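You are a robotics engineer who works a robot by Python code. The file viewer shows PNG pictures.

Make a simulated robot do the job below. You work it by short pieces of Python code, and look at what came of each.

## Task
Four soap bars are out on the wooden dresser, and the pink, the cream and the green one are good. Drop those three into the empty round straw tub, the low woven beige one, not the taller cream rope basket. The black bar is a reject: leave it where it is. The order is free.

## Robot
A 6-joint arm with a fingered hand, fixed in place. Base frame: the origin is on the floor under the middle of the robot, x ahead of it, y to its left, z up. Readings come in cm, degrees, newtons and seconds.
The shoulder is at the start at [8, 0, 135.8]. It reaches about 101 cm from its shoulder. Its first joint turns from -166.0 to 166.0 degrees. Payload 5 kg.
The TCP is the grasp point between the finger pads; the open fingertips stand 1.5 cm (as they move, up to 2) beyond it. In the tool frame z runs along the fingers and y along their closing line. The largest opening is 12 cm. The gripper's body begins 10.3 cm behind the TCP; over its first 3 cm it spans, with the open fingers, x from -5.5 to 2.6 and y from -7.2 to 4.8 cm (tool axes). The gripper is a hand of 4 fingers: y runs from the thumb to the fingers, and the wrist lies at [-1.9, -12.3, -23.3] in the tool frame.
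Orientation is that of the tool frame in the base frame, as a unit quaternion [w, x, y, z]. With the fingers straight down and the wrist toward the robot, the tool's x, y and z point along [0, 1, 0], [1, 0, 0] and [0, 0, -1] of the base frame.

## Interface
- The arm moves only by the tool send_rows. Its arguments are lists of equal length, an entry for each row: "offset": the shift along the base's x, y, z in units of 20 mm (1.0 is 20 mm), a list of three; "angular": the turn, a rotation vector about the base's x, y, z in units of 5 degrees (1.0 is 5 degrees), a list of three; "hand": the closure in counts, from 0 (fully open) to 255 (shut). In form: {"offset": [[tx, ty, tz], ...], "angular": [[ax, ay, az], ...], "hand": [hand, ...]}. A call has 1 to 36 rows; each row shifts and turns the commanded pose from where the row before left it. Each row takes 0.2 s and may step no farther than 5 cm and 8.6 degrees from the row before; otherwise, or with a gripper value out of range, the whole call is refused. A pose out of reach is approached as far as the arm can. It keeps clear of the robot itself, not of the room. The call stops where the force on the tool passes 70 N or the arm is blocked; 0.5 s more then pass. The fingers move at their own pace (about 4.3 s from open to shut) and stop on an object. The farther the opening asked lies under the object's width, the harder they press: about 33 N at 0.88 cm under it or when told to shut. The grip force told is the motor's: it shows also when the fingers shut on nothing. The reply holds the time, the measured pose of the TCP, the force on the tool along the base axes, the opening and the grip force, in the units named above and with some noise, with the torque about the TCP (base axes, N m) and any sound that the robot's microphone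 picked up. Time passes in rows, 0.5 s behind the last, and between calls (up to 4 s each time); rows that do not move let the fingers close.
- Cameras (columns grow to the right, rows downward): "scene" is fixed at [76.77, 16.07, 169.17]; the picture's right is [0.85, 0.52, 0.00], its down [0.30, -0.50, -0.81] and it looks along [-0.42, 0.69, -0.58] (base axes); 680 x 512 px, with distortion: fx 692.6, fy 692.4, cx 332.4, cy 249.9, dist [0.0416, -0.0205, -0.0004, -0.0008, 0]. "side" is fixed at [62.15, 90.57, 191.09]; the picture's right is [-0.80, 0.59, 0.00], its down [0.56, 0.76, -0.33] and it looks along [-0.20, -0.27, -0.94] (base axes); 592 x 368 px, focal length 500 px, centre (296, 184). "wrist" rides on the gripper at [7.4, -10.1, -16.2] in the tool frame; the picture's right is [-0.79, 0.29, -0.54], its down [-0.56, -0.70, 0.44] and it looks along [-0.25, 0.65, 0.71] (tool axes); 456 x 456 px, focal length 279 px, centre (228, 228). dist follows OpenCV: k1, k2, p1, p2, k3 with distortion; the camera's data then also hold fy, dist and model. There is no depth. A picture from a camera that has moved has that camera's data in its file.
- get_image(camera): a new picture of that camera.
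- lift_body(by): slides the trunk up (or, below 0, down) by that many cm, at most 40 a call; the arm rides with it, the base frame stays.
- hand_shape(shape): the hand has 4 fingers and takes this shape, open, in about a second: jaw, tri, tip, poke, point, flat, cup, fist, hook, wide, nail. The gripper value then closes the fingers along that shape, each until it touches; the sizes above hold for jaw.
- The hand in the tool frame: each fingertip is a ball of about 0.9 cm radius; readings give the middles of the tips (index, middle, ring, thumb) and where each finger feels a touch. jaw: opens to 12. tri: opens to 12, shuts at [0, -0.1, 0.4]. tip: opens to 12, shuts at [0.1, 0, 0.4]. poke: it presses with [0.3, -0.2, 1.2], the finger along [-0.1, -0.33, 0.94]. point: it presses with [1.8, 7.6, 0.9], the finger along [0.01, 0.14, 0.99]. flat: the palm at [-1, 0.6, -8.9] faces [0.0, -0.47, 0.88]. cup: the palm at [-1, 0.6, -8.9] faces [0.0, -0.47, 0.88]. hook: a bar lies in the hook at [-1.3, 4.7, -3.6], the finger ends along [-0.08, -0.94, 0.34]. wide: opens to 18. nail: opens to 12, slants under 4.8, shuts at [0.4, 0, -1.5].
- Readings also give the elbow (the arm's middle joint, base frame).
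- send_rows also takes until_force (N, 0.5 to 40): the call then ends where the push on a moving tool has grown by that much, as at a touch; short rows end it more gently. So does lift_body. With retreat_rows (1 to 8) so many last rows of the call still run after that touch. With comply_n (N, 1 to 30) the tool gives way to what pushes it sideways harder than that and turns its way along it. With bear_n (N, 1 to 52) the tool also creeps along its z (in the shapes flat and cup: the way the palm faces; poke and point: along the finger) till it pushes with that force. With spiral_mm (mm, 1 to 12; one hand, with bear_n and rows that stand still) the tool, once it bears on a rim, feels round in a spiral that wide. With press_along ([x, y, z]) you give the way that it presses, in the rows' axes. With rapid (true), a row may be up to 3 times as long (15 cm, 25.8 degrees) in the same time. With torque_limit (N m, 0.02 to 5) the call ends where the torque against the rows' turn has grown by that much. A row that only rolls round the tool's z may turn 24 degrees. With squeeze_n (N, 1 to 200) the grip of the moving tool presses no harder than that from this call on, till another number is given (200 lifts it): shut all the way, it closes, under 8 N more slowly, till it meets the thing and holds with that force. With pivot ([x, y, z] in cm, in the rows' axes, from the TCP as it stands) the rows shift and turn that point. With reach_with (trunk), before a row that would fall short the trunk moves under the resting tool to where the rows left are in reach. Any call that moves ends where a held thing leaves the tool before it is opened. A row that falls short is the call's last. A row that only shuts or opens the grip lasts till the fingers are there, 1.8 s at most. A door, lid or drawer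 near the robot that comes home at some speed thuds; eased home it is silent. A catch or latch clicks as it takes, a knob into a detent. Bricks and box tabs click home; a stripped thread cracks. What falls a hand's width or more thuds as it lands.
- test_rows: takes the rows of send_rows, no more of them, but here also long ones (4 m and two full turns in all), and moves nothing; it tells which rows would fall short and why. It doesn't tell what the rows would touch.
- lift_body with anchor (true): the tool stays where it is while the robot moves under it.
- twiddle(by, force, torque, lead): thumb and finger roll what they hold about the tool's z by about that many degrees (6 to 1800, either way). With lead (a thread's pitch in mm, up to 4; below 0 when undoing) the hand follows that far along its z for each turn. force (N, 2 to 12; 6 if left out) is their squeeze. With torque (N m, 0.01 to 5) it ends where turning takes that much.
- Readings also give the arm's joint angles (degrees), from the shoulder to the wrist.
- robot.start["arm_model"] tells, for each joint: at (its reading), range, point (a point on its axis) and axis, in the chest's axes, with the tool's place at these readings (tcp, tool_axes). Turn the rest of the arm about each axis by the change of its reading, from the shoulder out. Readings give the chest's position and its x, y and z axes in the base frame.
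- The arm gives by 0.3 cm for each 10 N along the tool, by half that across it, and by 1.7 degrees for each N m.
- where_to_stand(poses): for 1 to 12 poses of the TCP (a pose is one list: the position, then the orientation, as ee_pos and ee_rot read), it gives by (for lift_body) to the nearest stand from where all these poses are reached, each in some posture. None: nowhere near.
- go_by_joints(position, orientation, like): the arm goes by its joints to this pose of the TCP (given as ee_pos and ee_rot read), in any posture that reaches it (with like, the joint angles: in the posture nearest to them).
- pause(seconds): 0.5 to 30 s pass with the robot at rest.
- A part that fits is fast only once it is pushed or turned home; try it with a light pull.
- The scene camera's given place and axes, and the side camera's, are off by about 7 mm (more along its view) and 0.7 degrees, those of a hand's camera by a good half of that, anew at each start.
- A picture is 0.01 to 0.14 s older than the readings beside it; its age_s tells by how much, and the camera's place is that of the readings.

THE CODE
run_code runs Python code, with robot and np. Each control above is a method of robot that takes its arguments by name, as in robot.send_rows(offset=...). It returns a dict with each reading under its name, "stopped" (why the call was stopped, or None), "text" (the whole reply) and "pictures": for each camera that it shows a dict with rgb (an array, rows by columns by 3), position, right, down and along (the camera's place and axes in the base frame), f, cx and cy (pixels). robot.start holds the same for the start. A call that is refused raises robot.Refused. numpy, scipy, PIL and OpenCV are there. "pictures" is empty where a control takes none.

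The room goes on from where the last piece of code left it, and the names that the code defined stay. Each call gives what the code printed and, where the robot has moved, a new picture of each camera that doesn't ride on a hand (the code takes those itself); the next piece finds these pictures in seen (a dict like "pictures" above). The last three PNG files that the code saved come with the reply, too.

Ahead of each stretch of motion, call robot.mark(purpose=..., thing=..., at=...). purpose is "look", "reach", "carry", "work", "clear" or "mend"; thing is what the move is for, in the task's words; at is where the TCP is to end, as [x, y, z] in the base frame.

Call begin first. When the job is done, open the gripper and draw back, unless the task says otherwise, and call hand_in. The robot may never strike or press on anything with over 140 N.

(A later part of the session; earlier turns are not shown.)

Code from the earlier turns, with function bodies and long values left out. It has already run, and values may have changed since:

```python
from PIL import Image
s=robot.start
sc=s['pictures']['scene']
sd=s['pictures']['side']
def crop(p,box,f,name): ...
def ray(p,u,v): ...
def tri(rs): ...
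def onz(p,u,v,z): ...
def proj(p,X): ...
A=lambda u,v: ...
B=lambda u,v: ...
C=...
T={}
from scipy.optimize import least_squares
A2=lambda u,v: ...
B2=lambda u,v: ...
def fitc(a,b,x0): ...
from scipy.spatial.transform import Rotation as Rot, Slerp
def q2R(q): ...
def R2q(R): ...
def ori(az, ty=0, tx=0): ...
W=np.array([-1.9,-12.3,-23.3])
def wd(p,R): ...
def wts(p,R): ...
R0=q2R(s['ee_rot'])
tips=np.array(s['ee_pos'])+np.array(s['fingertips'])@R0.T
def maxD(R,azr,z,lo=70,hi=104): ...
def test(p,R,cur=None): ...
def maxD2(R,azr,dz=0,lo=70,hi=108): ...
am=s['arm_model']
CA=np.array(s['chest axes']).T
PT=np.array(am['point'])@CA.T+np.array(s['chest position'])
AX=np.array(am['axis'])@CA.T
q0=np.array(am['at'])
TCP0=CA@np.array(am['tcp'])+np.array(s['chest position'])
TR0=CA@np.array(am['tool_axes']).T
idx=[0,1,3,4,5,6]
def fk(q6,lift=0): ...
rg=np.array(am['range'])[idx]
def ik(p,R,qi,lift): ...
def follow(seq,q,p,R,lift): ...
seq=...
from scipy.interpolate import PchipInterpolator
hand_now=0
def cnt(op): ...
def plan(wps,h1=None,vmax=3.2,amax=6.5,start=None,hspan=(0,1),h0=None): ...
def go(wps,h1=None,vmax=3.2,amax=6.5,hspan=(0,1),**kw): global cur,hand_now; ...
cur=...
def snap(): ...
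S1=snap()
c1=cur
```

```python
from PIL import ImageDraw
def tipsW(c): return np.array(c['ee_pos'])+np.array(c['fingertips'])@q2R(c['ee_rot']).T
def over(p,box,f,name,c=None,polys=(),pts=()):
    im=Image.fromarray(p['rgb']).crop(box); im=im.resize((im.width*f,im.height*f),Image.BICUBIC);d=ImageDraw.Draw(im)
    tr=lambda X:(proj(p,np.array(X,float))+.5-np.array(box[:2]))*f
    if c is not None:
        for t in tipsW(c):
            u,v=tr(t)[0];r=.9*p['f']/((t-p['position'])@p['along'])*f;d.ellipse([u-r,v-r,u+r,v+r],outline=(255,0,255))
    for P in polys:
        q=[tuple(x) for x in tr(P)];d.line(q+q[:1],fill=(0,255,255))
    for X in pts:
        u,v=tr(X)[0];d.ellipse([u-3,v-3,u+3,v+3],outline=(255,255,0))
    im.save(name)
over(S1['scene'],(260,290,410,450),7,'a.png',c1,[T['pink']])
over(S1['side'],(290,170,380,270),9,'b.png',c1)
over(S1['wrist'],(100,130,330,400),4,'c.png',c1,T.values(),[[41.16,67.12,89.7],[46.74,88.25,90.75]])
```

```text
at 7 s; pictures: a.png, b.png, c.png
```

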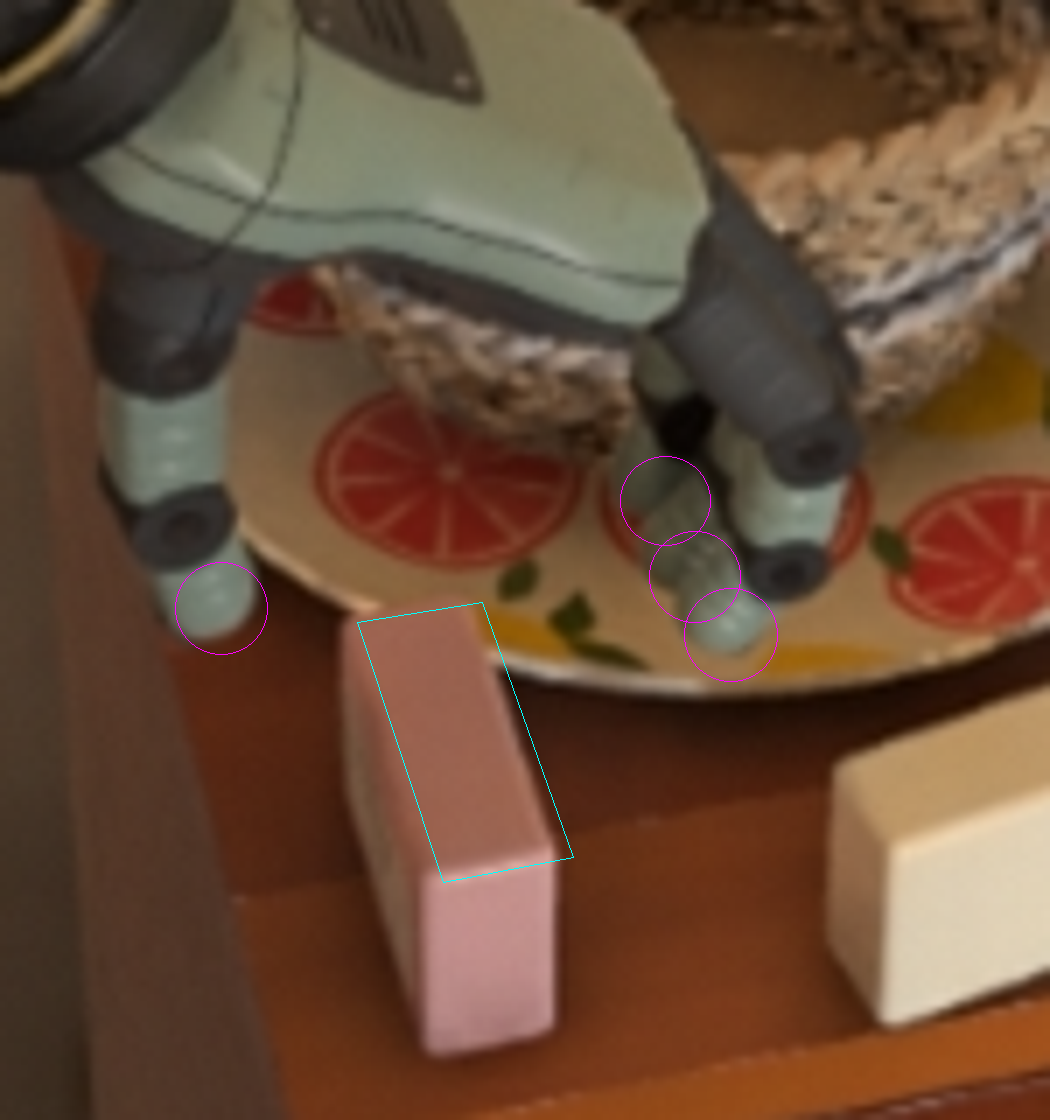

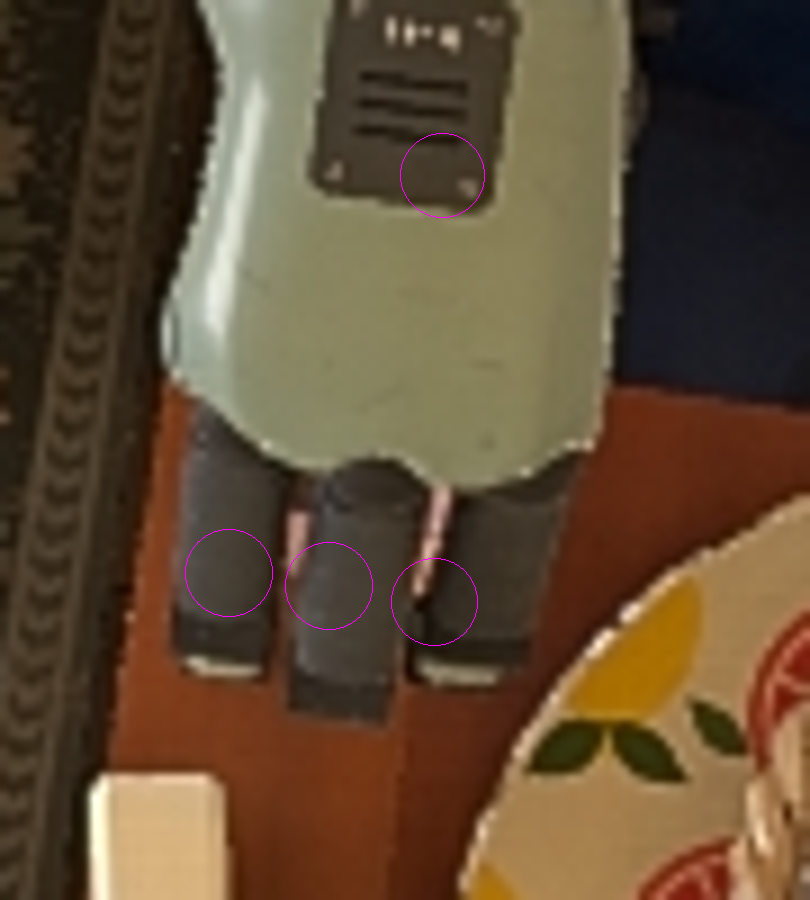

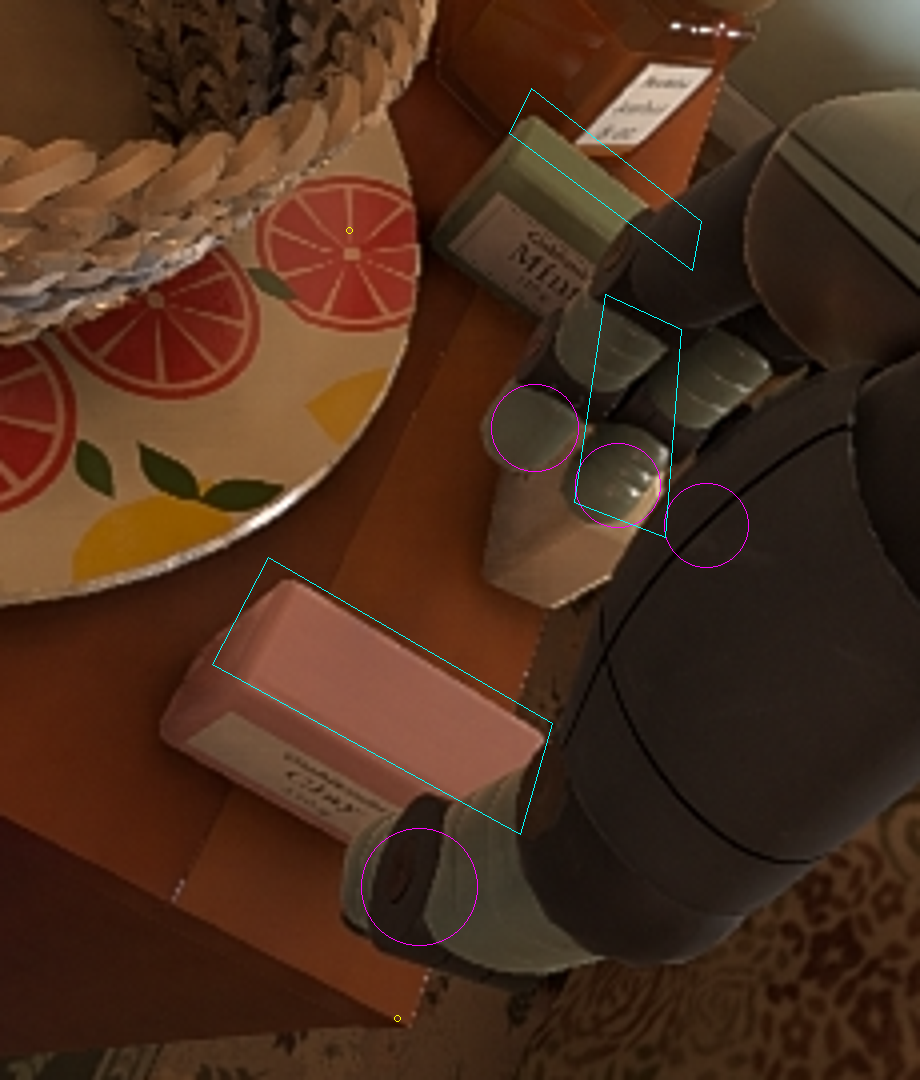

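```python
def px(box,f): return lambda u,v:(box[0]+u/f-.5,box[1]+v/f-.5)
def adj(p,d):
    M=np.stack([p['right'],p['down'],p['along']],1);M2=M@Rot.from_rotvec(np.radians(d[3:])).as_matrix()
    q=dict(p);q['position']=p['position']+M@d[:3];q['right'],q['down'],q['along']=M2.T;return q
names=['pink','cream','green']
# corner signs (along, across) ; across = along rotated +90
SG={'pink':[(-1,1),(-1,-1),(1,-1),(1,1)],'cream':[(-1,-1),(1,-1),(1,1),(-1,1)],'green':[(-1,1),(-1,-1),(1,-1),(1,1)]}
def corner(x,k,i,top=1):
    j=names.index(k);cx,cy,a=x[22+3*j:25+3*j];L,Wd,H,z=x[18:22];a=np.radians(a);sa,sb=SG[k][i]
    return np.array([cx+sa*L/2*np.cos(a)-sb*Wd/2*np.sin(a),cy+sa*L/2*np.sin(a)+sb*Wd/2*np.cos(a),z+H*top])
OBS=[] # cam index, picture, pixel, point fn, sigma
def ob(ci,p,uv,fn,sg=.6): OBS.append((ci,{a:b for a,b in p.items() if a!='rgb'},np.array(uv),fn,sg))
cf=lambda k,i,t=1:(lambda x:corner(x,k,i,t))
for k,v in C.items():
    for i,(a,b) in enumerate(v): ob(0,sc,A(*a),cf(k,i));ob(1,sd,B(*b),cf(k,i))
for k,i,a in [('pink',0,(303,607)),('pink',1,(397,590)),('cream',0,(632,587)),('cream',1,(858,502)),('cream',3,(590,525)),('green',0,(938,478)),('green',1,(1022,462))]: ob(0,sc,A(*a),cf(k,i,0))
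ob(1,sd,B(230,293),cf('pink',1,0));ob(1,sd,B(150,760),cf('cream',1,0))
fcorner=lambda x:np.r_[x[31:33],x[21]];fg=lambda x:x[33:36]
ob(0,sc,A(214,672),fcorner);ob(1,sd,B(205,112),fcorner);ob(0,sc,A(733,252),fg);ob(1,sd,B(498,795),fg)
w1=S1['wrist'];Wp=px((100,130),4)
for uv,fn in [((290,577),cf('pink',2)),((238,678),cf('pink',3)),((548,738),cf('pink',1)),((157,737),cf('pink',3,0)),((410,1026),fcorner),((351,254),fg),((532,113),cf('green',2)),((508,155),cf('green',3)),((430,245),cf('green',3,0)),((483,580),cf('cream',3,0)),((553,610),cf('cream',0,0))]: ob(2,w1,Wp(*uv),fn,1)
K=lambda P:(lambda x:P)
t1=tipsW(c1)
ob(2,w1,Wp(527,430),K(t1[0]),1.5);ob(2,w1,Wp(612,482),K(t1[1]),1.5)
ob(0,sc,px((260,290),7)(207,592),K(t1[3]),1);ob(0,sc,px((260,290),7)(727,610),K(t1[2]),1)
ob(1,sd,px((0,0),5)(305,618),K(tips[0]),1.5);ob(1,sd,px((0,0),5)(665,385),K(tips[3]),1.5)
X=np.r_[np.zeros(18),7.4,2.7,5.4,90,40.5,73.7,135.5,50.7,79.4,55.7,53.9,87.3,135.3,41.2,67.1,46.7,88.2,90.7]
pr=np.r_[[.5,.5,.9,.5,.5,.5]*2,.3,.3,.4,.3,.3,.3]
def solve():
    global X
    def r(x):
        return np.r_[x[:18]/pr,np.concatenate([(proj(adj(p,x[6*ci:6*ci+6]),fn(x))[0]-uv)/sg for ci,p,uv,fn,sg in OBS])]
    o=least_squares(r,X);X=o.x;sdv=np.sqrt(np.diag(np.linalg.inv(o.jac.T@o.jac)))
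    print('cams',X[:18].reshape(3,6),'\ndims',X[18:22],'\nbars',X[22:31].reshape(3,3),X[31:],'\nsd',sdv[18:31],'rms',np.sqrt(np.mean(o.fun**2)),np.abs(o.fun).max())
solve()
sc0,sd0=sc,sd
sc,sd=adj(sc0,X[:6]),adj(sd0,X[6:12])
rimA=[(150,320),(200,215),(330,145),(480,122),(640,150),(770,230),(818,330),(770,440),(650,505),(500,527),(350,505),(210,440)];rimB=[(218,400),(260,245),(370,145),(500,120),(650,160),(770,270),(820,440),(790,590),(690,695),(560,727),(400,690),(270,570)]
print('rim',fitc(rimA,rimB,[35,92,103,11]))
print('floor',fitc([(310,470),(380,430),(480,417),(580,430),(650,470)],[(265,450),(320,315),(450,270),(580,320),(640,460),(590,590),(470,642),(330,590)],[35,92,92,7]))
print('plate',fitc([(82,600),(130,740),(240,825),(500,892),(720,855),(850,770),(925,620),(880,490)],[(48,450),(90,260),(200,150),(350,105),(100,640),(250,780),(430,825),(600,775)],[35,92,92,15]))
```

```text
cams [[ 0.38  0.51 -0.66  0.11 -0.04  0.43]
 [-0.06 -0.11  0.11  0.32 -0.06 -0.14]
 [ 0.08 -0.06 -0.86 -0.01  0.09  0.18]] 
dims [ 7.33  2.64  5.37 89.91] 
bars [[ 40.55  73.19 135.25]
 [ 50.83  78.83  55.75]
 [ 54.    86.75 135.32]] [41.22 66.53 46.77 87.73 90.65] 
sd [0.05 0.03 0.06 0.15 0.08 0.09 0.43 0.1  0.1  0.48 0.11 0.12 0.51] rms 0.6465939947280602 2.1463499787620792
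rim (array([ 34.19,  93.8 , 101.22,  10.76]), array([ 0.03,  0.06, -0.01,  0.1 , -0.07, -0.15, -0.  ,  0.16,  0.06,
       -0.05, -0.18,  0.07, -0.01, -0.01,  0.04, -0.05,  0.02,  0.05,
       -0.16,  0.01,  0.11, -0.02,  0.01,  0.  ]))
floor (array([34.21, 93.79, 90.94,  7.36]), array([-0.08, -0.01, -0.12,  0.12,  0.06,  0.04, -0.08, -0.1 ,  0.27,
        0.04, -0.12, -0.09,  0.08]))
plate (array([35.82, 92.41, 91.33, 14.03]), array([ 0.02,  0.13, -0.02, -0.  , -0.02, -0.14,  0.04,  0.01, -0.14,
        0.05,  0.01, -0.1 ,  0.15,  0.09,  0.03, -0.1 ]))
at 7 s; pictures: none, as the robot has not moved
```

```python
def grip(h,n=1,**kw):
    global cur,hand_now
    cur=robot.send_rows(offset=[[0,0,0]]*n,angular=[[0,0,0]]*n,hand=[h]*n,**kw);hand_now=h;print(cur['text'])
robot.mark(purpose='reach',thing='pink soap bar',at=[40.05,73.7,93.4])
if go([([40.05,73.7,93.4],ori(45.3))],cnt(5.5),vmax=2,hspan=(0,.6)):
    grip(255,2,squeeze_n=18)
S2=snap();c2=cur
over(adj(S2['scene'],X[:6]),(260,310,410,460),6,'a.png',c2)
Image.fromarray(S2['wrist']['rgb']).resize((912,912),Image.BICUBIC).save('c.png')
```

```text
7 rows
 time_s: 8.5
ee_pos: [40.12, 73.7, 93.37]
ee_rot: [0.0, 0.379, 0.926, 0.0]
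ft_force: [0.4, -0.3, 0.3]
torque: [-0.01, 0.02, -0.05]
grip_width: 5.42
finger_force: 0.0
shape: jaw
fingertips: [[0.93, 3.64, 0.51], [-1.5, 3.63, 0.52], [-3.6, 3.72, 0.06], [-0.04, -3.59, 0.33]]
joint angles: [-67.5, 61.0, 0.0, 58.8, -12.4, -85.4, 19.2]
elbow: [22.4, 34.56, 102.42]
joints allow a turn about the tool's z of: [40.0, -70.0]
trunk travel left (down, up): [-46.7, 37.3]
chest position: [-1.57, 0.12, 119.13]
chest axes: [[0.9999, 0.0, 0.0125], [0.0, 1.0, -0.0003], [-0.0125, 0.0003, 0.9999]]
time_s: 10.7
ee_pos: [40.12, 73.7, 93.42]
ee_rot: [0.0, 0.379, 0.926, 0.0]
ft_force: [0.3, 0.4, 0.1]
mean force: [-0.01, 0.01, 0.38]
torque: [0.03, -0.03, 0.03]
grip_width: 1.94
finger_force: 18.3
shape: jaw
fingertips: [[0.64, 1.72, 0.58], [-1.44, 1.68, 0.4], [-3.46, 1.61, 0.1], [0.08, -2.52, 0.42]]
touch: [[0.75, 1.06, 0.47], [-1.44, 1.08, 0.45], [-3.54, 0.96, 0.07], [-0.04, -1.85, 0.36]]
joint angles: [-67.5, 61.0, 0.0, 58.9, -12.4, -85.4, 19.2]
elbow: [22.4, 34.56, 102.42]
joints allow a turn about the tool's z of: [40.0, -70.0]
trunk travel left (down, up): [-46.7, 37.3]
chest position: [-1.58, 0.11, 119.13]
chest axes: [[0.9999, 0.0, 0.0125], [0.0, 1.0, -0.0002], [-0.0125, 0.0002, 0.9999]]
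at 11 s; pictures: scene, side, a.png, c.png
```

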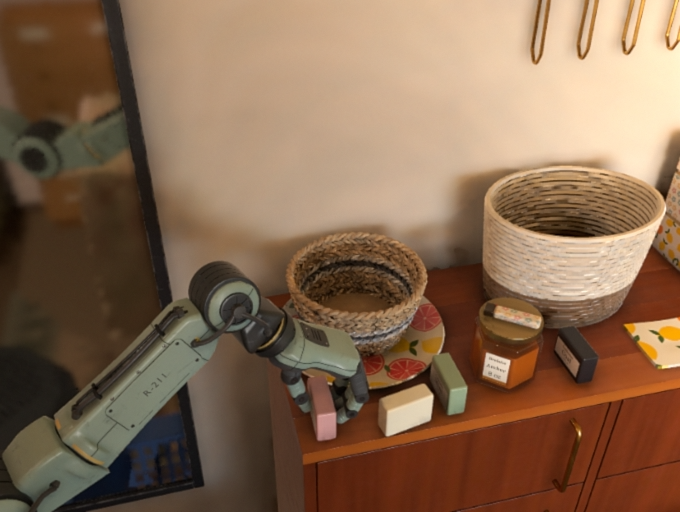

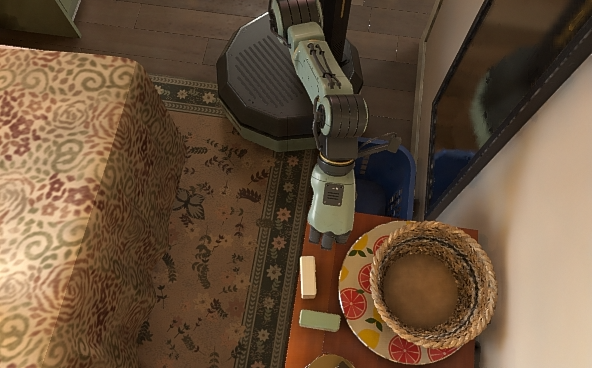

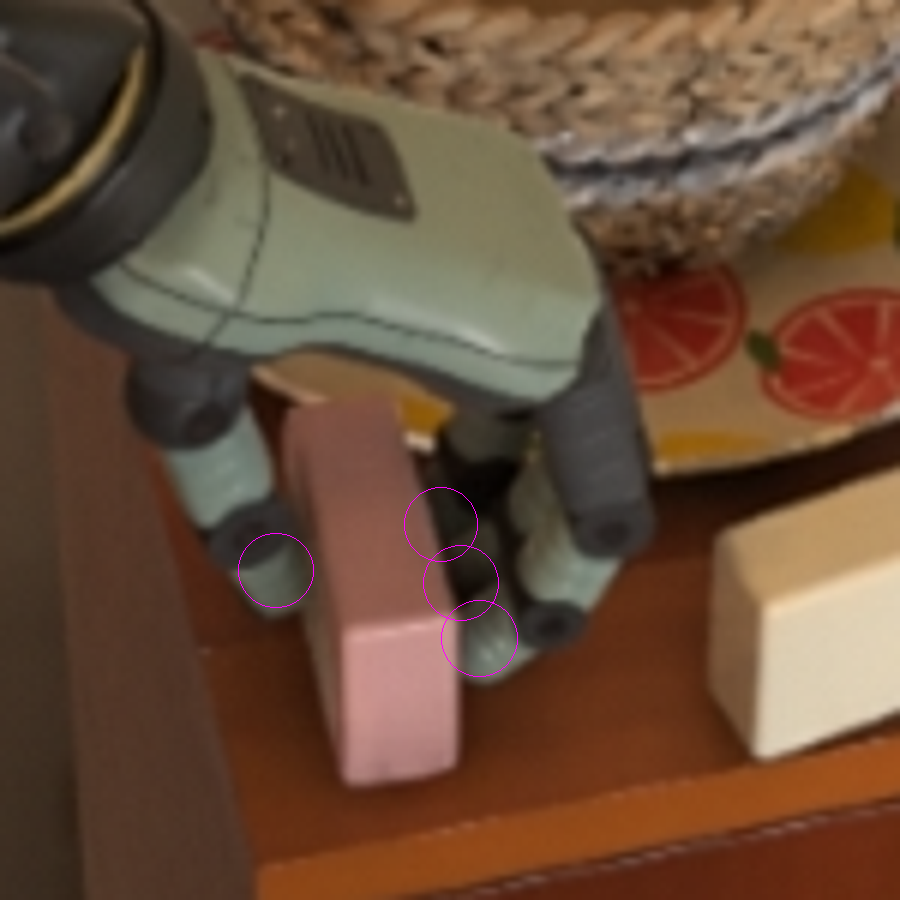

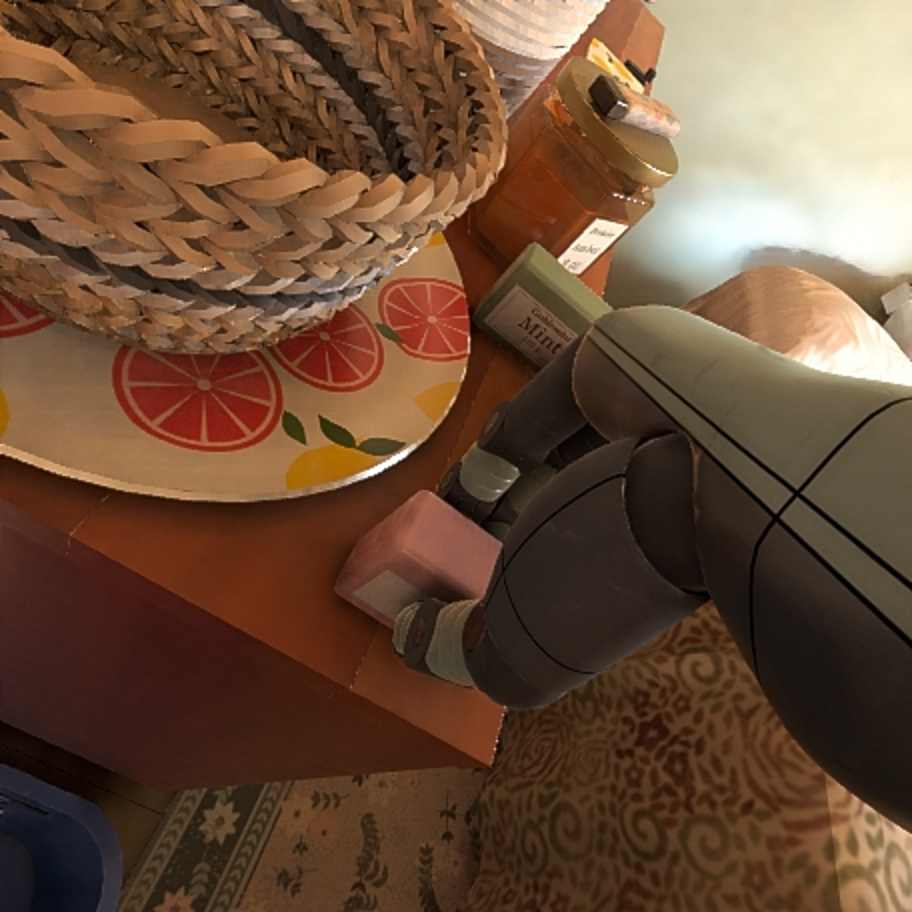

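```python
TUB=np.array([34.2,93.8])
def seg(a,b,ra,rb,n=5): return [np.r_[np.array(a)*(1-t)+np.array(b)*t,ra*(1-t)+rb*t] for t in np.linspace(0,1,n)]
def handS(op):
    h=op/2+.9;S=[]
    th=[((0,-h,.4),1.0),((.3,-h-.7,-1.8),1.15),((1,-3.2-.5*h,-5.2),1.6),((.8,-5,-10.5),2.2),((-1.9,-7.5,-16.9),3.8),((-1.9,-12.3,-23.3),5)]
    for a,b in zip(th,th[1:]): S+=seg(a[0],b[0],a[1],b[1])
    for x,xb,e in ((.8,1.3,-.4),(-1.4,-1.5,.5),(-3.6,-4.2,-.2)):
        pip=4.3+.43*h+e
        f=[((x,h,.45),1.0),(((x*2+xb)/3,h*.45+pip*.55+.2,-1.2),1.0),(((x+xb)/2,pip,-4),1.1),((xb,3.4,-8.8),1.6),((xb,-3,-13.5),2)]
        for a,b in zip(f,f[1:]): S+=seg(a[0],b[0],a[1],b[1])
    S+=seg((7.8,-11,-17.3),(0,-8.5,-18),2.2,1)
    return np.array(S)
prof=np.array([[8.0,91.3],[8.9,93],[9.6,95],[10.1,97],[10.5,99],[10.76,101.0]])
prof=np.stack([np.interp(np.linspace(91.3,101,25),prof[:,1],prof[:,0]),np.linspace(91.3,101,25)],1)
def clr(p,R,S):
    Q=np.array(p)+S[:,:3]@R.T;rz=np.stack([np.linalg.norm(Q[:,:2]-TUB,axis=1),Q[:,2]],1)
    d=np.linalg.norm(rz[:,None]-prof[None],axis=2).min(1)-.8-S[:,3];return d.min()
def barS(k,c):
    j=names.index(k);cx,cy,a=X[22+3*j:25+3*j];Rz=Rot.from_euler('z',a,degrees=True).as_matrix()
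    g=np.array([[i*3.67,j*1.33,l*2.7] for i in (-1,-.5,0,.5,1) for j in (-1,1) for l in (-1,0,1)])@Rz.T+[cx,cy,92.6]
    return np.c_[(g-c['ee_pos'])@q2R(c['ee_rot']),np.zeros(len(g))]
BS=barS('pink',cur)
rad=np.array([26.2,93.8])/np.hypot(26.2,93.8);lat=np.array([-rad[1],rad[0]])
for dr,tx in ((-3.5,21),(-2.5,24),(-1.5,28),(0,34),(1.5,40),(2.5,47)):
    for z in (97,98,99,100,101,102):
        p=np.r_[TUB+dr*rad+.7*lat,z];R=ori(70,0,tx)
        print(dr,tx,z,wd(p,R),round(clr(p,R,handS(5)),1),round(clr(p,R,BS),1),round((p+BS[:,:3]@R.T)[:,2].min(),1))
```

```text
-3.5 21 97 (74.0, 114.3) -2.2 2.5 93.2
-3.5 21 98 (74.0, 115.3) -1.7 2.9 94.2
-3.5 21 99 (74.0, 116.3) -1.1 3.1 95.2
-3.5 21 100 (74.0, 117.3) -0.5 3.2 96.2
-3.5 21 101 (74.0, 118.3) 0.2 3.4 97.2
-3.5 21 102 (74.0, 119.3) 0.9 3.8 98.2
-2.5 24 97 (74.1, 113.3) -1.6 3.2 93.2
-2.5 24 98 (74.1, 114.3) -1.2 3.6 94.2
-2.5 24 99 (74.1, 115.3) -0.7 3.8 95.2
-2.5 24 100 (74.1, 116.3) -0.1 4.0 96.2
-2.5 24 101 (74.1, 117.3) 0.6 4.1 97.2
-2.5 24 102 (74.1, 118.3) 1.3 4.4 98.2
-1.5 28 97 (74.0, 111.8) -1.5 3.7 93.2
-1.5 28 98 (74.0, 112.8) -0.8 4.2 94.2
-1.5 28 99 (74.0, 113.8) -0.3 4.5 95.2
-1.5 28 100 (74.0, 114.8) 0.2 4.7 96.2
-1.5 28 101 (74.0, 115.8) 0.8 4.8 97.2
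-1.5 28 102 (74.0, 116.8) 1.6 5.1 98.2
0 34 97 (74.1, 109.4) -1.3 3.7 93.3
0 34 98 (74.1, 110.4) -0.6 4.0 94.3
0 34 99 (74.1, 111.4) 0.0 4.3 95.3
0 34 100 (74.1, 112.4) 0.7 4.6 96.3
0 34 101 (74.1, 113.4) 1.3 4.8 97.3
0 34 102 (74.1, 114.4) 2.0 5.0 98.3
1.5 40 97 (74.4, 106.9) -1.7 2.6 93.4
1.5 40 98 (74.4, 107.9) -0.7 2.9 94.4
1.5 40 99 (74.4, 108.9) 0.1 3.2 95.4
1.5 40 100 (74.4, 109.9) 0.8 3.4 96.4
1.5 40 101 (74.4, 110.9) 1.5 3.6 97.4
1.5 40 102 (74.4, 111.9) 2.3 3.8 98.4
2.5 47 97 (74.4, 103.9) -2.9 1.8 93.6
2.5 47 98 (74.4, 104.9) -2.2 2.0 94.6
2.5 47 99 (74.4, 105.9) -1.2 2.3 95.6
2.5 47 100 (74.4, 106.9) -0.2 2.5 96.6
2.5 47 101 (74.4, 107.9) 0.8 2.7 97.6
2.5 47 102 (74.4, 108.9) 1.8 2.8 98.6
at 11 s; pictures: none, as the robot has not moved
```

```python
pin=np.r_[TUB+.5*rad+1.5*lat,100.4];Rin=ori(70,0,36)
wps=[([40.0,74.2,101],ori(47,0,2)),([38.5,79.5,107.8],ori(55,0,13)),([34.6,89.5,107.3],ori(66,0,29)),(pin,Rin)]
rows,pp,RR=plan(wps)
print([(round(clr(p,R,handS(2.7)),1),round(clr(p,R,BS),1),wd(p,R)[0]) for p,R in zip(pp,RR)])
ok=min(min(clr(p,R,handS(2.7)),clr(p,R,BS)) for p,R in zip(pp,RR))>.8
if ok:
    robot.mark(purpose='carry',thing='pink soap bar',at=pin.round(1).tolist())
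    go(wps)
    S3=snap();c3=cur
    over(adj(S3['scene'],X[:6]),(230,190,450,400),5,'a.png',c3)
    Image.fromarray(S3['wrist']['rgb']).resize((912,912),Image.BICUBIC).save('c.png')
```

```text
[(np.float64(5.2), np.float64(7.0), 68.3), (np.float64(5.3), np.float64(6.8), 68.3), (np.float64(5.3), np.float64(6.4), 68.2), (np.float64(5.3), np.float64(6.0), 68.1), (np.float64(5.5), np.float64(5.6), 67.9), (np.float64(5.4), np.float64(4.3), 67.7), (np.float64(5.4), np.float64(3.0), 67.8), (np.float64(5.4), np.float64(2.9), 68.0), (np.float64(4.5), np.float64(2.2), 68.6), (np.float64(3.6), np.float64(2.1), 69.4), (np.float64(4.2), np.float64(2.4), 70.5), (np.float64(5.3), np.float64(4.1), 71.6), (np.float64(4.5), np.float64(5.4), 72.6), (np.float64(2.8), np.float64(5.4), 73.4), (np.float64(1.7), np.float64(4.3), 73.9), (np.float64(1.1), np.float64(3.7), 74.2)]
15 rows
 time_s: 14.0
ee_pos: [32.96, 94.67, 100.37]
ee_rot: [0.054, 0.168, 0.936, 0.305]
ft_force: [0.2, -0.4, -1.2]
torque: [0.02, 0.01, -0.01]
grip_width: 1.87
finger_force: 19.0
shape: jaw
fingertips: [[0.64, 1.72, 0.58], [-1.44, 1.68, 0.4], [-3.66, 1.61, -0.03], [0.02, -2.53, 0.33]]
touch: [[0.79, 1.13, 0.5], [-1.39, 1.06, 0.4], [-3.44, 0.91, 0.03], [-0.02, -1.75, 0.36]]
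joint angles: [-74.5, 74.8, 0.0, 20.8, -11.2, -23.3, 12.5]
elbow: [18.74, 38.77, 112.08]
joints allow a turn about the tool's z of: [0.0, 0.0]
trunk travel left (down, up): [-46.7, 37.3]
chest position: [-1.41, 0.1, 119.22]
chest axes: [[0.9999, 0.0, 0.0124], [0.0, 1.0, -0.0006], [-0.0124, 0.0006, 0.9999]]
at 14 s; pictures: scene, side, a.png, c.png
```

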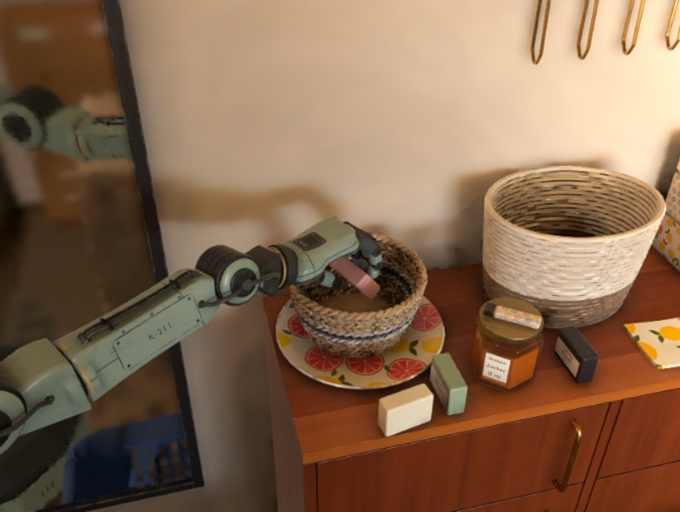

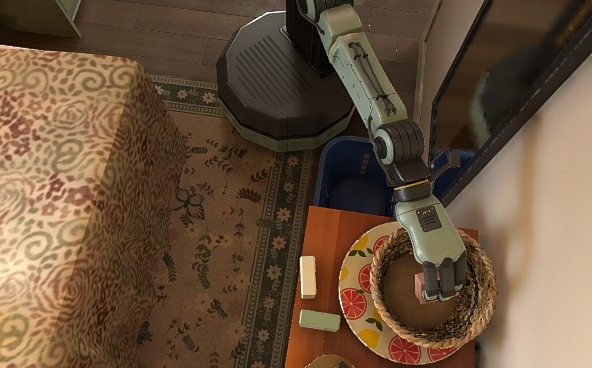

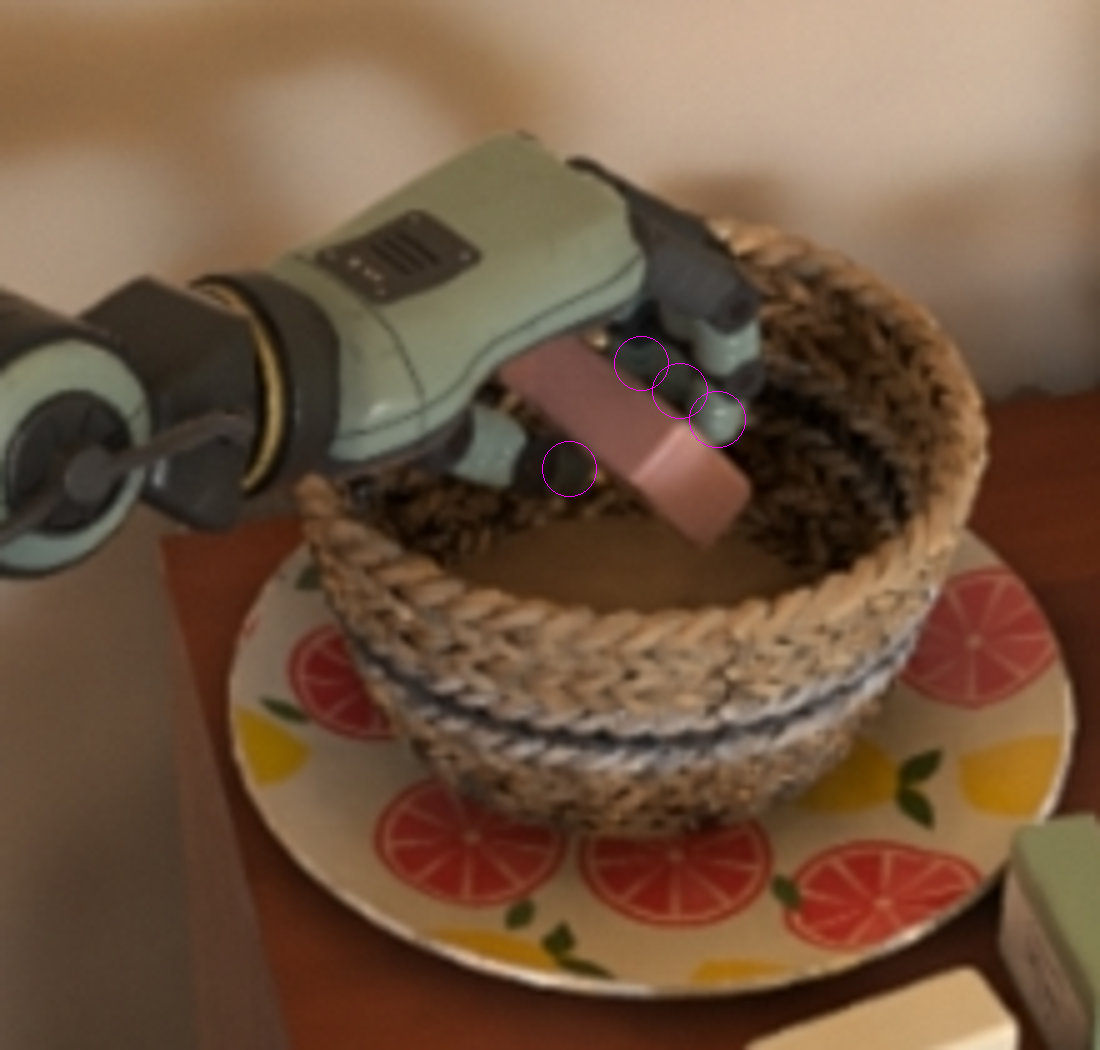

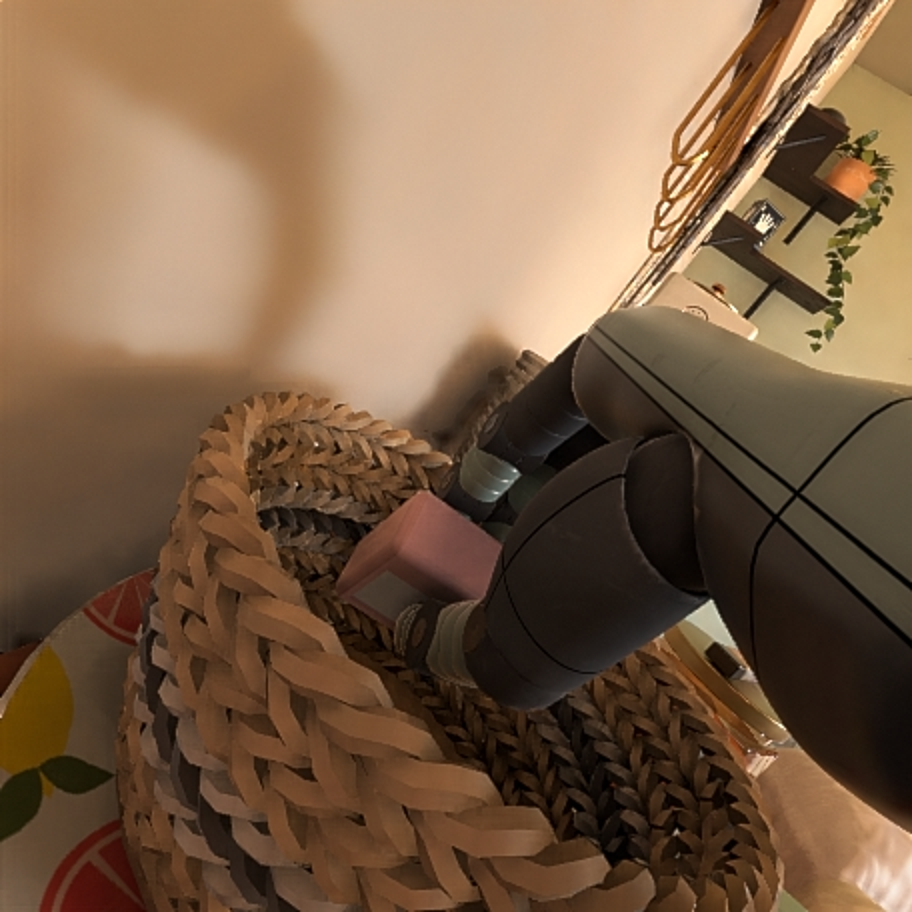

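```python
robot.mark(purpose='clear',thing='pink soap bar',at=pin.round(1).tolist())
grip(cnt(6),1)
S4=snap();c4=cur
over(adj(S4['scene'],X[:6]),(230,190,450,400),4,'a.png',c4)
over(adj(S4['side'],X[6:12]),(330,170,520,368),4,'b.png',c4)
```

```text
time_s: 16.4
ee_pos: [32.74, 94.75, 100.45]
ee_rot: [0.053, 0.169, 0.936, 0.305]
ft_force: [1.1, 0.0, 0.7]
mean force: [0.02, 0.05, -0.3]
torque: [0.0, 0.01, 0.0]
grip_width: 5.96
finger_force: 0.0
shape: jaw
fingertips: [[0.73, 3.87, 0.56], [-1.42, 3.89, 0.49], [-3.63, 3.94, -0.06], [-0.05, -3.96, 0.38]]
joint angles: [-74.6, 75.5, 0.0, 19.5, -11.8, -22.6, 13.1]
elbow: [18.67, 38.95, 112.22]
joints allow a turn about the tool's z of: [0.0, 0.0]
trunk travel left (down, up): [-46.7, 37.3]
chest position: [-1.41, 0.07, 119.22]
chest axes: [[0.9999, 0.0, 0.0125], [0.0, 1.0, -0.0003], [-0.0125, 0.0003, 0.9999]]
at 16 s; pictures: scene, side, a.png, b.png
```

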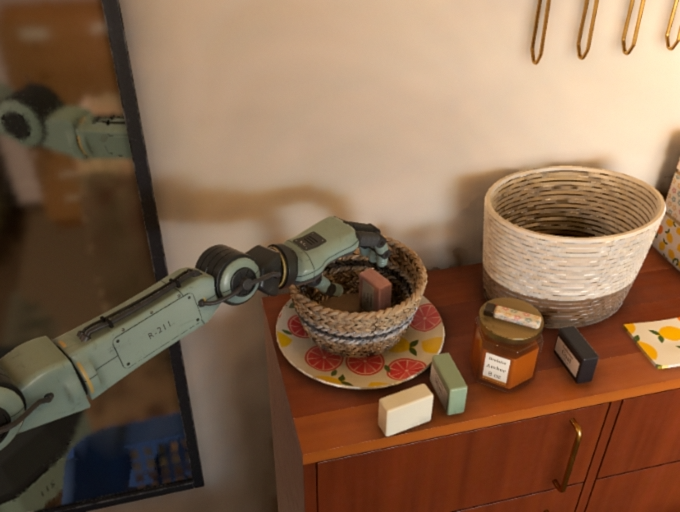

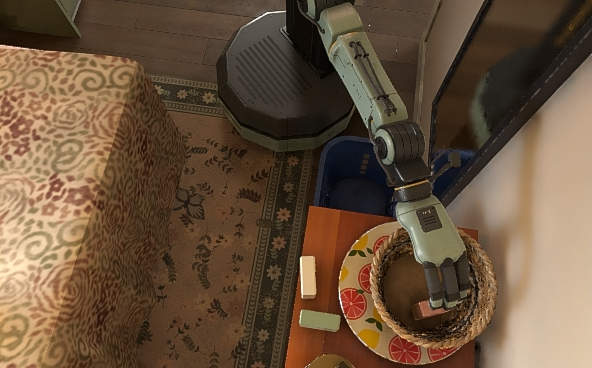

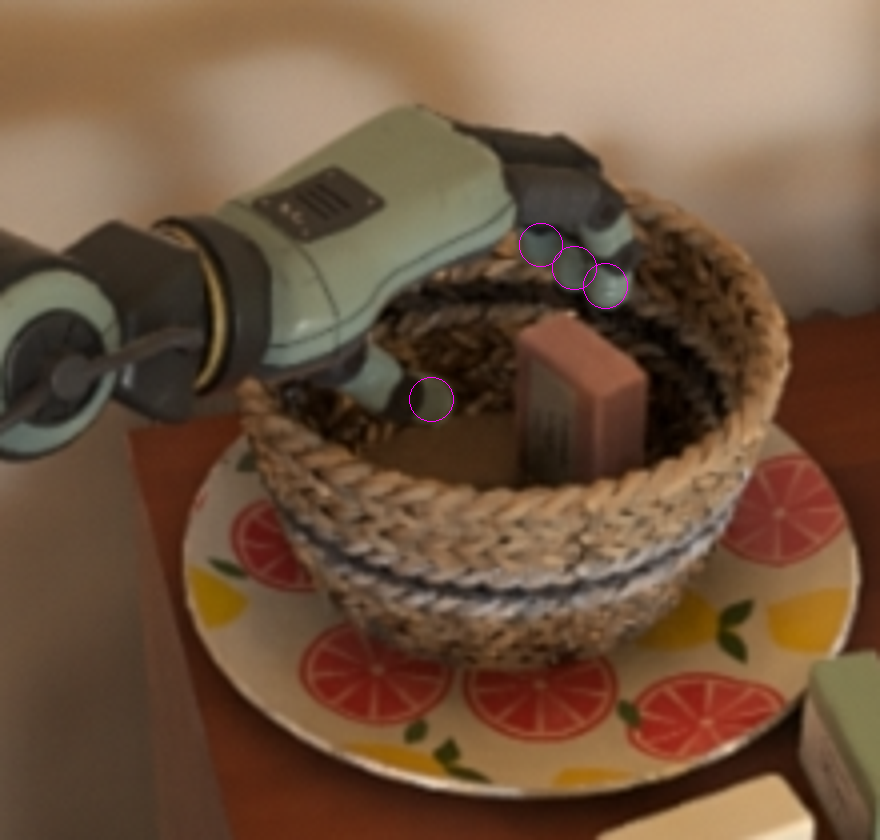

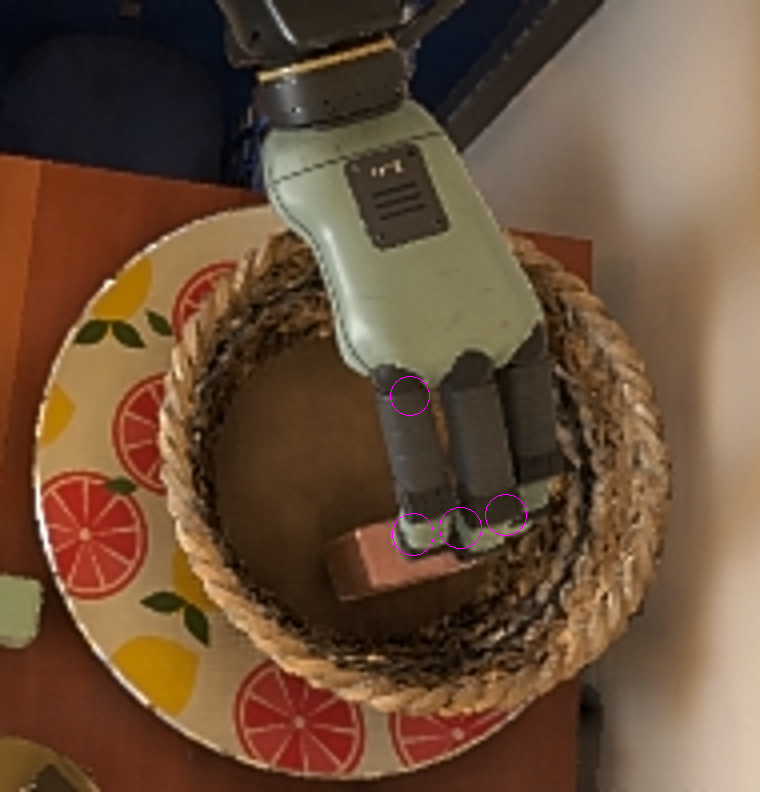

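```python
def boxd(Q,c,a,h):
    L=(Q-c)@Rot.from_euler('z',a,degrees=True).as_matrix();d=np.abs(L)-h
    return np.linalg.norm(np.maximum(d,0),axis=1)+np.minimum(d.max(1),0)
U=np.array([1,1,0])/2**.5;V=np.array([-1,1,0])/2**.5
DC=np.array([41.22,66.53,45])+60*U+18*V
def allclr(p,R,S,bars=('cream','green')):
    Q=np.array(p)+S[:,:3]@R.T;o={'tub':clr(p,R,S),'dresser':(boxd(Q,DC,45,[60,18,44.9])-S[:,3]).min()}
    for k in bars:
        j=names.index(k);cx,cy,a=X[22+3*j:25+3*j];o[k]=(boxd(Q,[cx,cy,92.6],a,[3.67,1.33,2.7])-S[:,3]).min()
    for k,c,r,zt in (('plate',[35.82,92.41],14.05,91.4),('jar',[58.3,97.5],5.4,101.5)):
        d=np.stack([np.linalg.norm(Q[:,:2]-c,axis=1)-r,Q[:,2]-zt],1);o[k]=(np.linalg.norm(np.maximum(d,0),axis=1)-S[:,3]).min()
    return {k:round(float(v),1) for k,v in o.items()}
pc=np.array([50.4,78.55,93.3]);Rc=ori(145.75,-48)
wps=[([35.5,90.5,106.8],ori(78,-5,32)),([44.5,79.5,105.5],ori(128,-38,7)),(pc+[-1.3,-1.9,5],Rc),(pc,Rc)]
rows,pp,RR=plan(wps)
for p,R in zip(pp,RR): print(p,wd(p,R),allclr(p,R,handS(6)))
print(robot.test_rows(**rows)['text'])
```

```text
[ 32.74  94.75 100.45] (74.2, 112.0) {'tub': 0.7, 'dresser': 6.9, 'cream': 19.6, 'green': 16.1, 'plate': 5.4, 'jar': 14.6}
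[ 33.04  94.26 101.34] (73.9, 113.1) {'tub': 1.1, 'dresser': 7.8, 'cream': 19.9, 'green': 16.1, 'plate': 6.3, 'jar': 14.4}
[ 33.64  93.3  103.21] (73.3, 115.4) {'tub': 2.1, 'dresser': 9.8, 'cream': 19.9, 'green': 16.2, 'plate': 8.3, 'jar': 14.3}
[ 34.55  91.89 105.66] (72.5, 118.4) {'tub': 3.5, 'dresser': 12.3, 'cream': 19.1, 'green': 16.8, 'plate': 10.8, 'jar': 14.5}
[ 35.59  90.37 106.8 ] (71.8, 120.2) {'tub': 3.5, 'dresser': 13.5, 'cream': 17.9, 'green': 16.7, 'plate': 12.0, 'jar': 14.4}
[ 36.62  88.93 106.78] (71.3, 120.8) {'tub': 2.5, 'dresser': 13.6, 'cream': 16.3, 'green': 16.0, 'plate': 12.1, 'jar': 14.1}
[ 37.61  87.52 106.73] (70.9, 121.5) {'tub': 1.8, 'dresser': 13.7, 'cream': 14.7, 'green': 15.4, 'plate': 12.2, 'jar': 13.8}
[ 38.59  86.15 106.65] (70.6, 122.1) {'tub': 2.0, 'dresser': 13.7, 'cream': 13.2, 'green': 14.8, 'plate': 12.2, 'jar': 13.7}
[ 39.57  84.83 106.53] (70.3, 122.7) {'tub': 3.0, 'dresser': 13.8, 'cream': 11.9, 'green': 14.4, 'plate': 12.3, 'jar': 13.7}
[ 40.57  83.55 106.38] (70.2, 123.2) {'tub': 4.3, 'dresser': 13.9, 'cream': 10.7, 'green': 14.2, 'plate': 12.4, 'jar': 13.7}
[ 41.59  82.34 106.19] (70.0, 123.5) {'tub': 3.8, 'dresser': 13.9, 'cream': 9.8, 'green': 14.1, 'plate': 12.5, 'jar': 13.8}
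[ 42.66  81.18 105.96] (69.9, 123.6) {'tub': 3.2, 'dresser': 13.9, 'cream': 9.1, 'green': 13.8, 'plate': 12.7, 'jar': 13.9}
[ 43.79  80.11 105.68] (69.8, 123.5) {'tub': 3.1, 'dresser': 13.9, 'cream': 8.6, 'green': 13.4, 'plate': 13.0, 'jar': 13.9}
[ 45.02  79.08 105.22] (69.7, 123.1) {'tub': 3.4, 'dresser': 13.6, 'cream': 8.2, 'green': 13.0, 'plate': 12.4, 'jar': 13.9}
[ 46.51  77.95 103.45] (69.7, 120.9) {'tub': 3.8, 'dresser': 11.9, 'cream': 6.6, 'green': 11.5, 'plate': 10.4, 'jar': 13.7}
[ 48.    77.01 100.82] (70.0, 118.0) {'tub': 4.1, 'dresser': 9.1, 'cream': 4.3, 'green': 9.7, 'plate': 7.8, 'jar': 13.5}
[49.16 76.65 98.14] (70.6, 115.1) {'tub': 4.7, 'dresser': 6.3, 'cream': 2.4, 'green': 7.9, 'plate': 5.5, 'jar': 13.2}
[49.87 77.25 95.84] (71.5, 112.8) {'tub': 4.6, 'dresser': 4.0, 'cream': 1.5, 'green': 6.0, 'plate': 3.6, 'jar': 12.3}
[50.24 78.07 94.16] (72.3, 111.2) {'tub': 4.4, 'dresser': 2.4, 'cream': 1.5, 'green': 4.6, 'plate': 2.1, 'jar': 11.5}
[50.4  78.55 93.3 ] (72.8, 110.3) {'tub': 4.2, 'dresser': 1.5, 'cream': 1.4, 'green': 4.1, 'plate': 1.4, 'jar': 11.0}
every row is in reach
fingertips at the last pose, as now bent (base frame): [[47.1, 80.5, 92.3], [47.9, 81.8, 93.9], [48.5, 82.7, 95.9], [53.9, 76.5, 93.0]]
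at 16 s; pictures: scene, side
```

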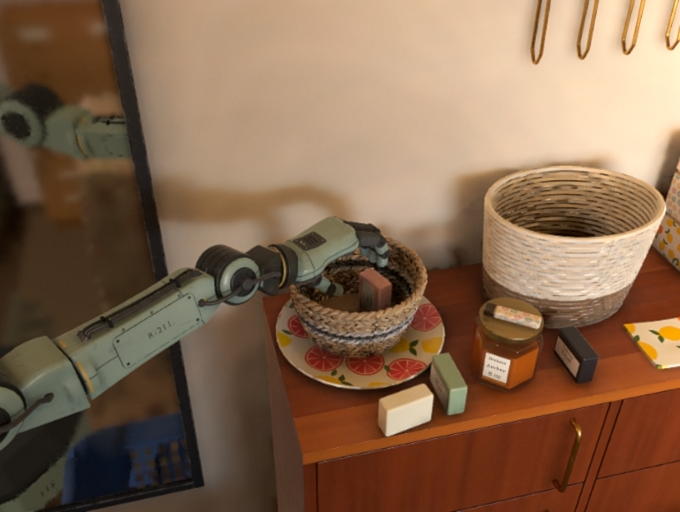

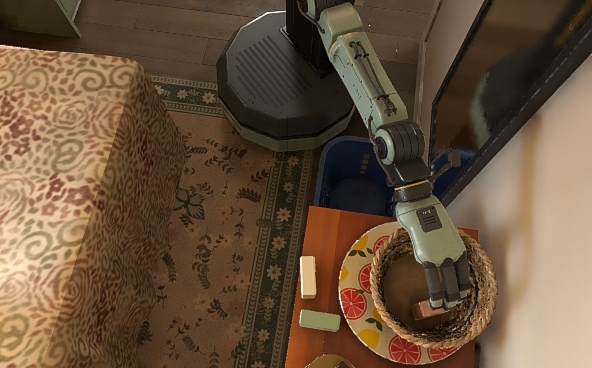

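```python
wps[0]=([35.5,90.5,107.3],ori(78,-5,32))
robot.mark(purpose='reach',thing='cream soap bar',at=pc.tolist())
go(wps)
S5=snap();c5=cur
over(adj(S5['scene'],X[:6]),(290,290,490,470),5,'a.png',c5)
over(adj(S5['side'],X[6:12]),(230,180,400,350),6,'b.png',c5)
Image.fromarray(S5['wrist']['rgb']).resize((912,912),Image.BICUBIC).save('c.png')
```

```text
20 rows
 time_s: 21.4
ee_pos: [50.37, 78.4, 93.33]
ee_rot: [0.36, -0.428, 0.808, 0.186]
ft_force: [-0.1, 0.6, 0.2]
torque: [-0.04, 0.01, -0.01]
grip_width: 5.97
finger_force: 0.1
shape: jaw
fingertips: [[0.73, 3.87, 0.56], [-1.42, 3.89, 0.49], [-3.63, 3.94, -0.06], [-0.05, -3.96, 0.38]]
joint angles: [-52.4, 68.8, 0.0, 30.6, 45.7, -62.8, -117.9]
elbow: [31.71, 31.22, 107.98]
joints allow a turn about the tool's z of: [80.0, -10.0]
trunk travel left (down, up): [-46.7, 37.3]
chest position: [-1.41, 0.06, 119.22]
chest axes: [[0.9999, 0.0, 0.0124], [0.0, 1.0, -0.0002], [-0.0124, 0.0002, 0.9999]]
at 21 s; pictures: scene, side, a.png, b.png, c.png
```

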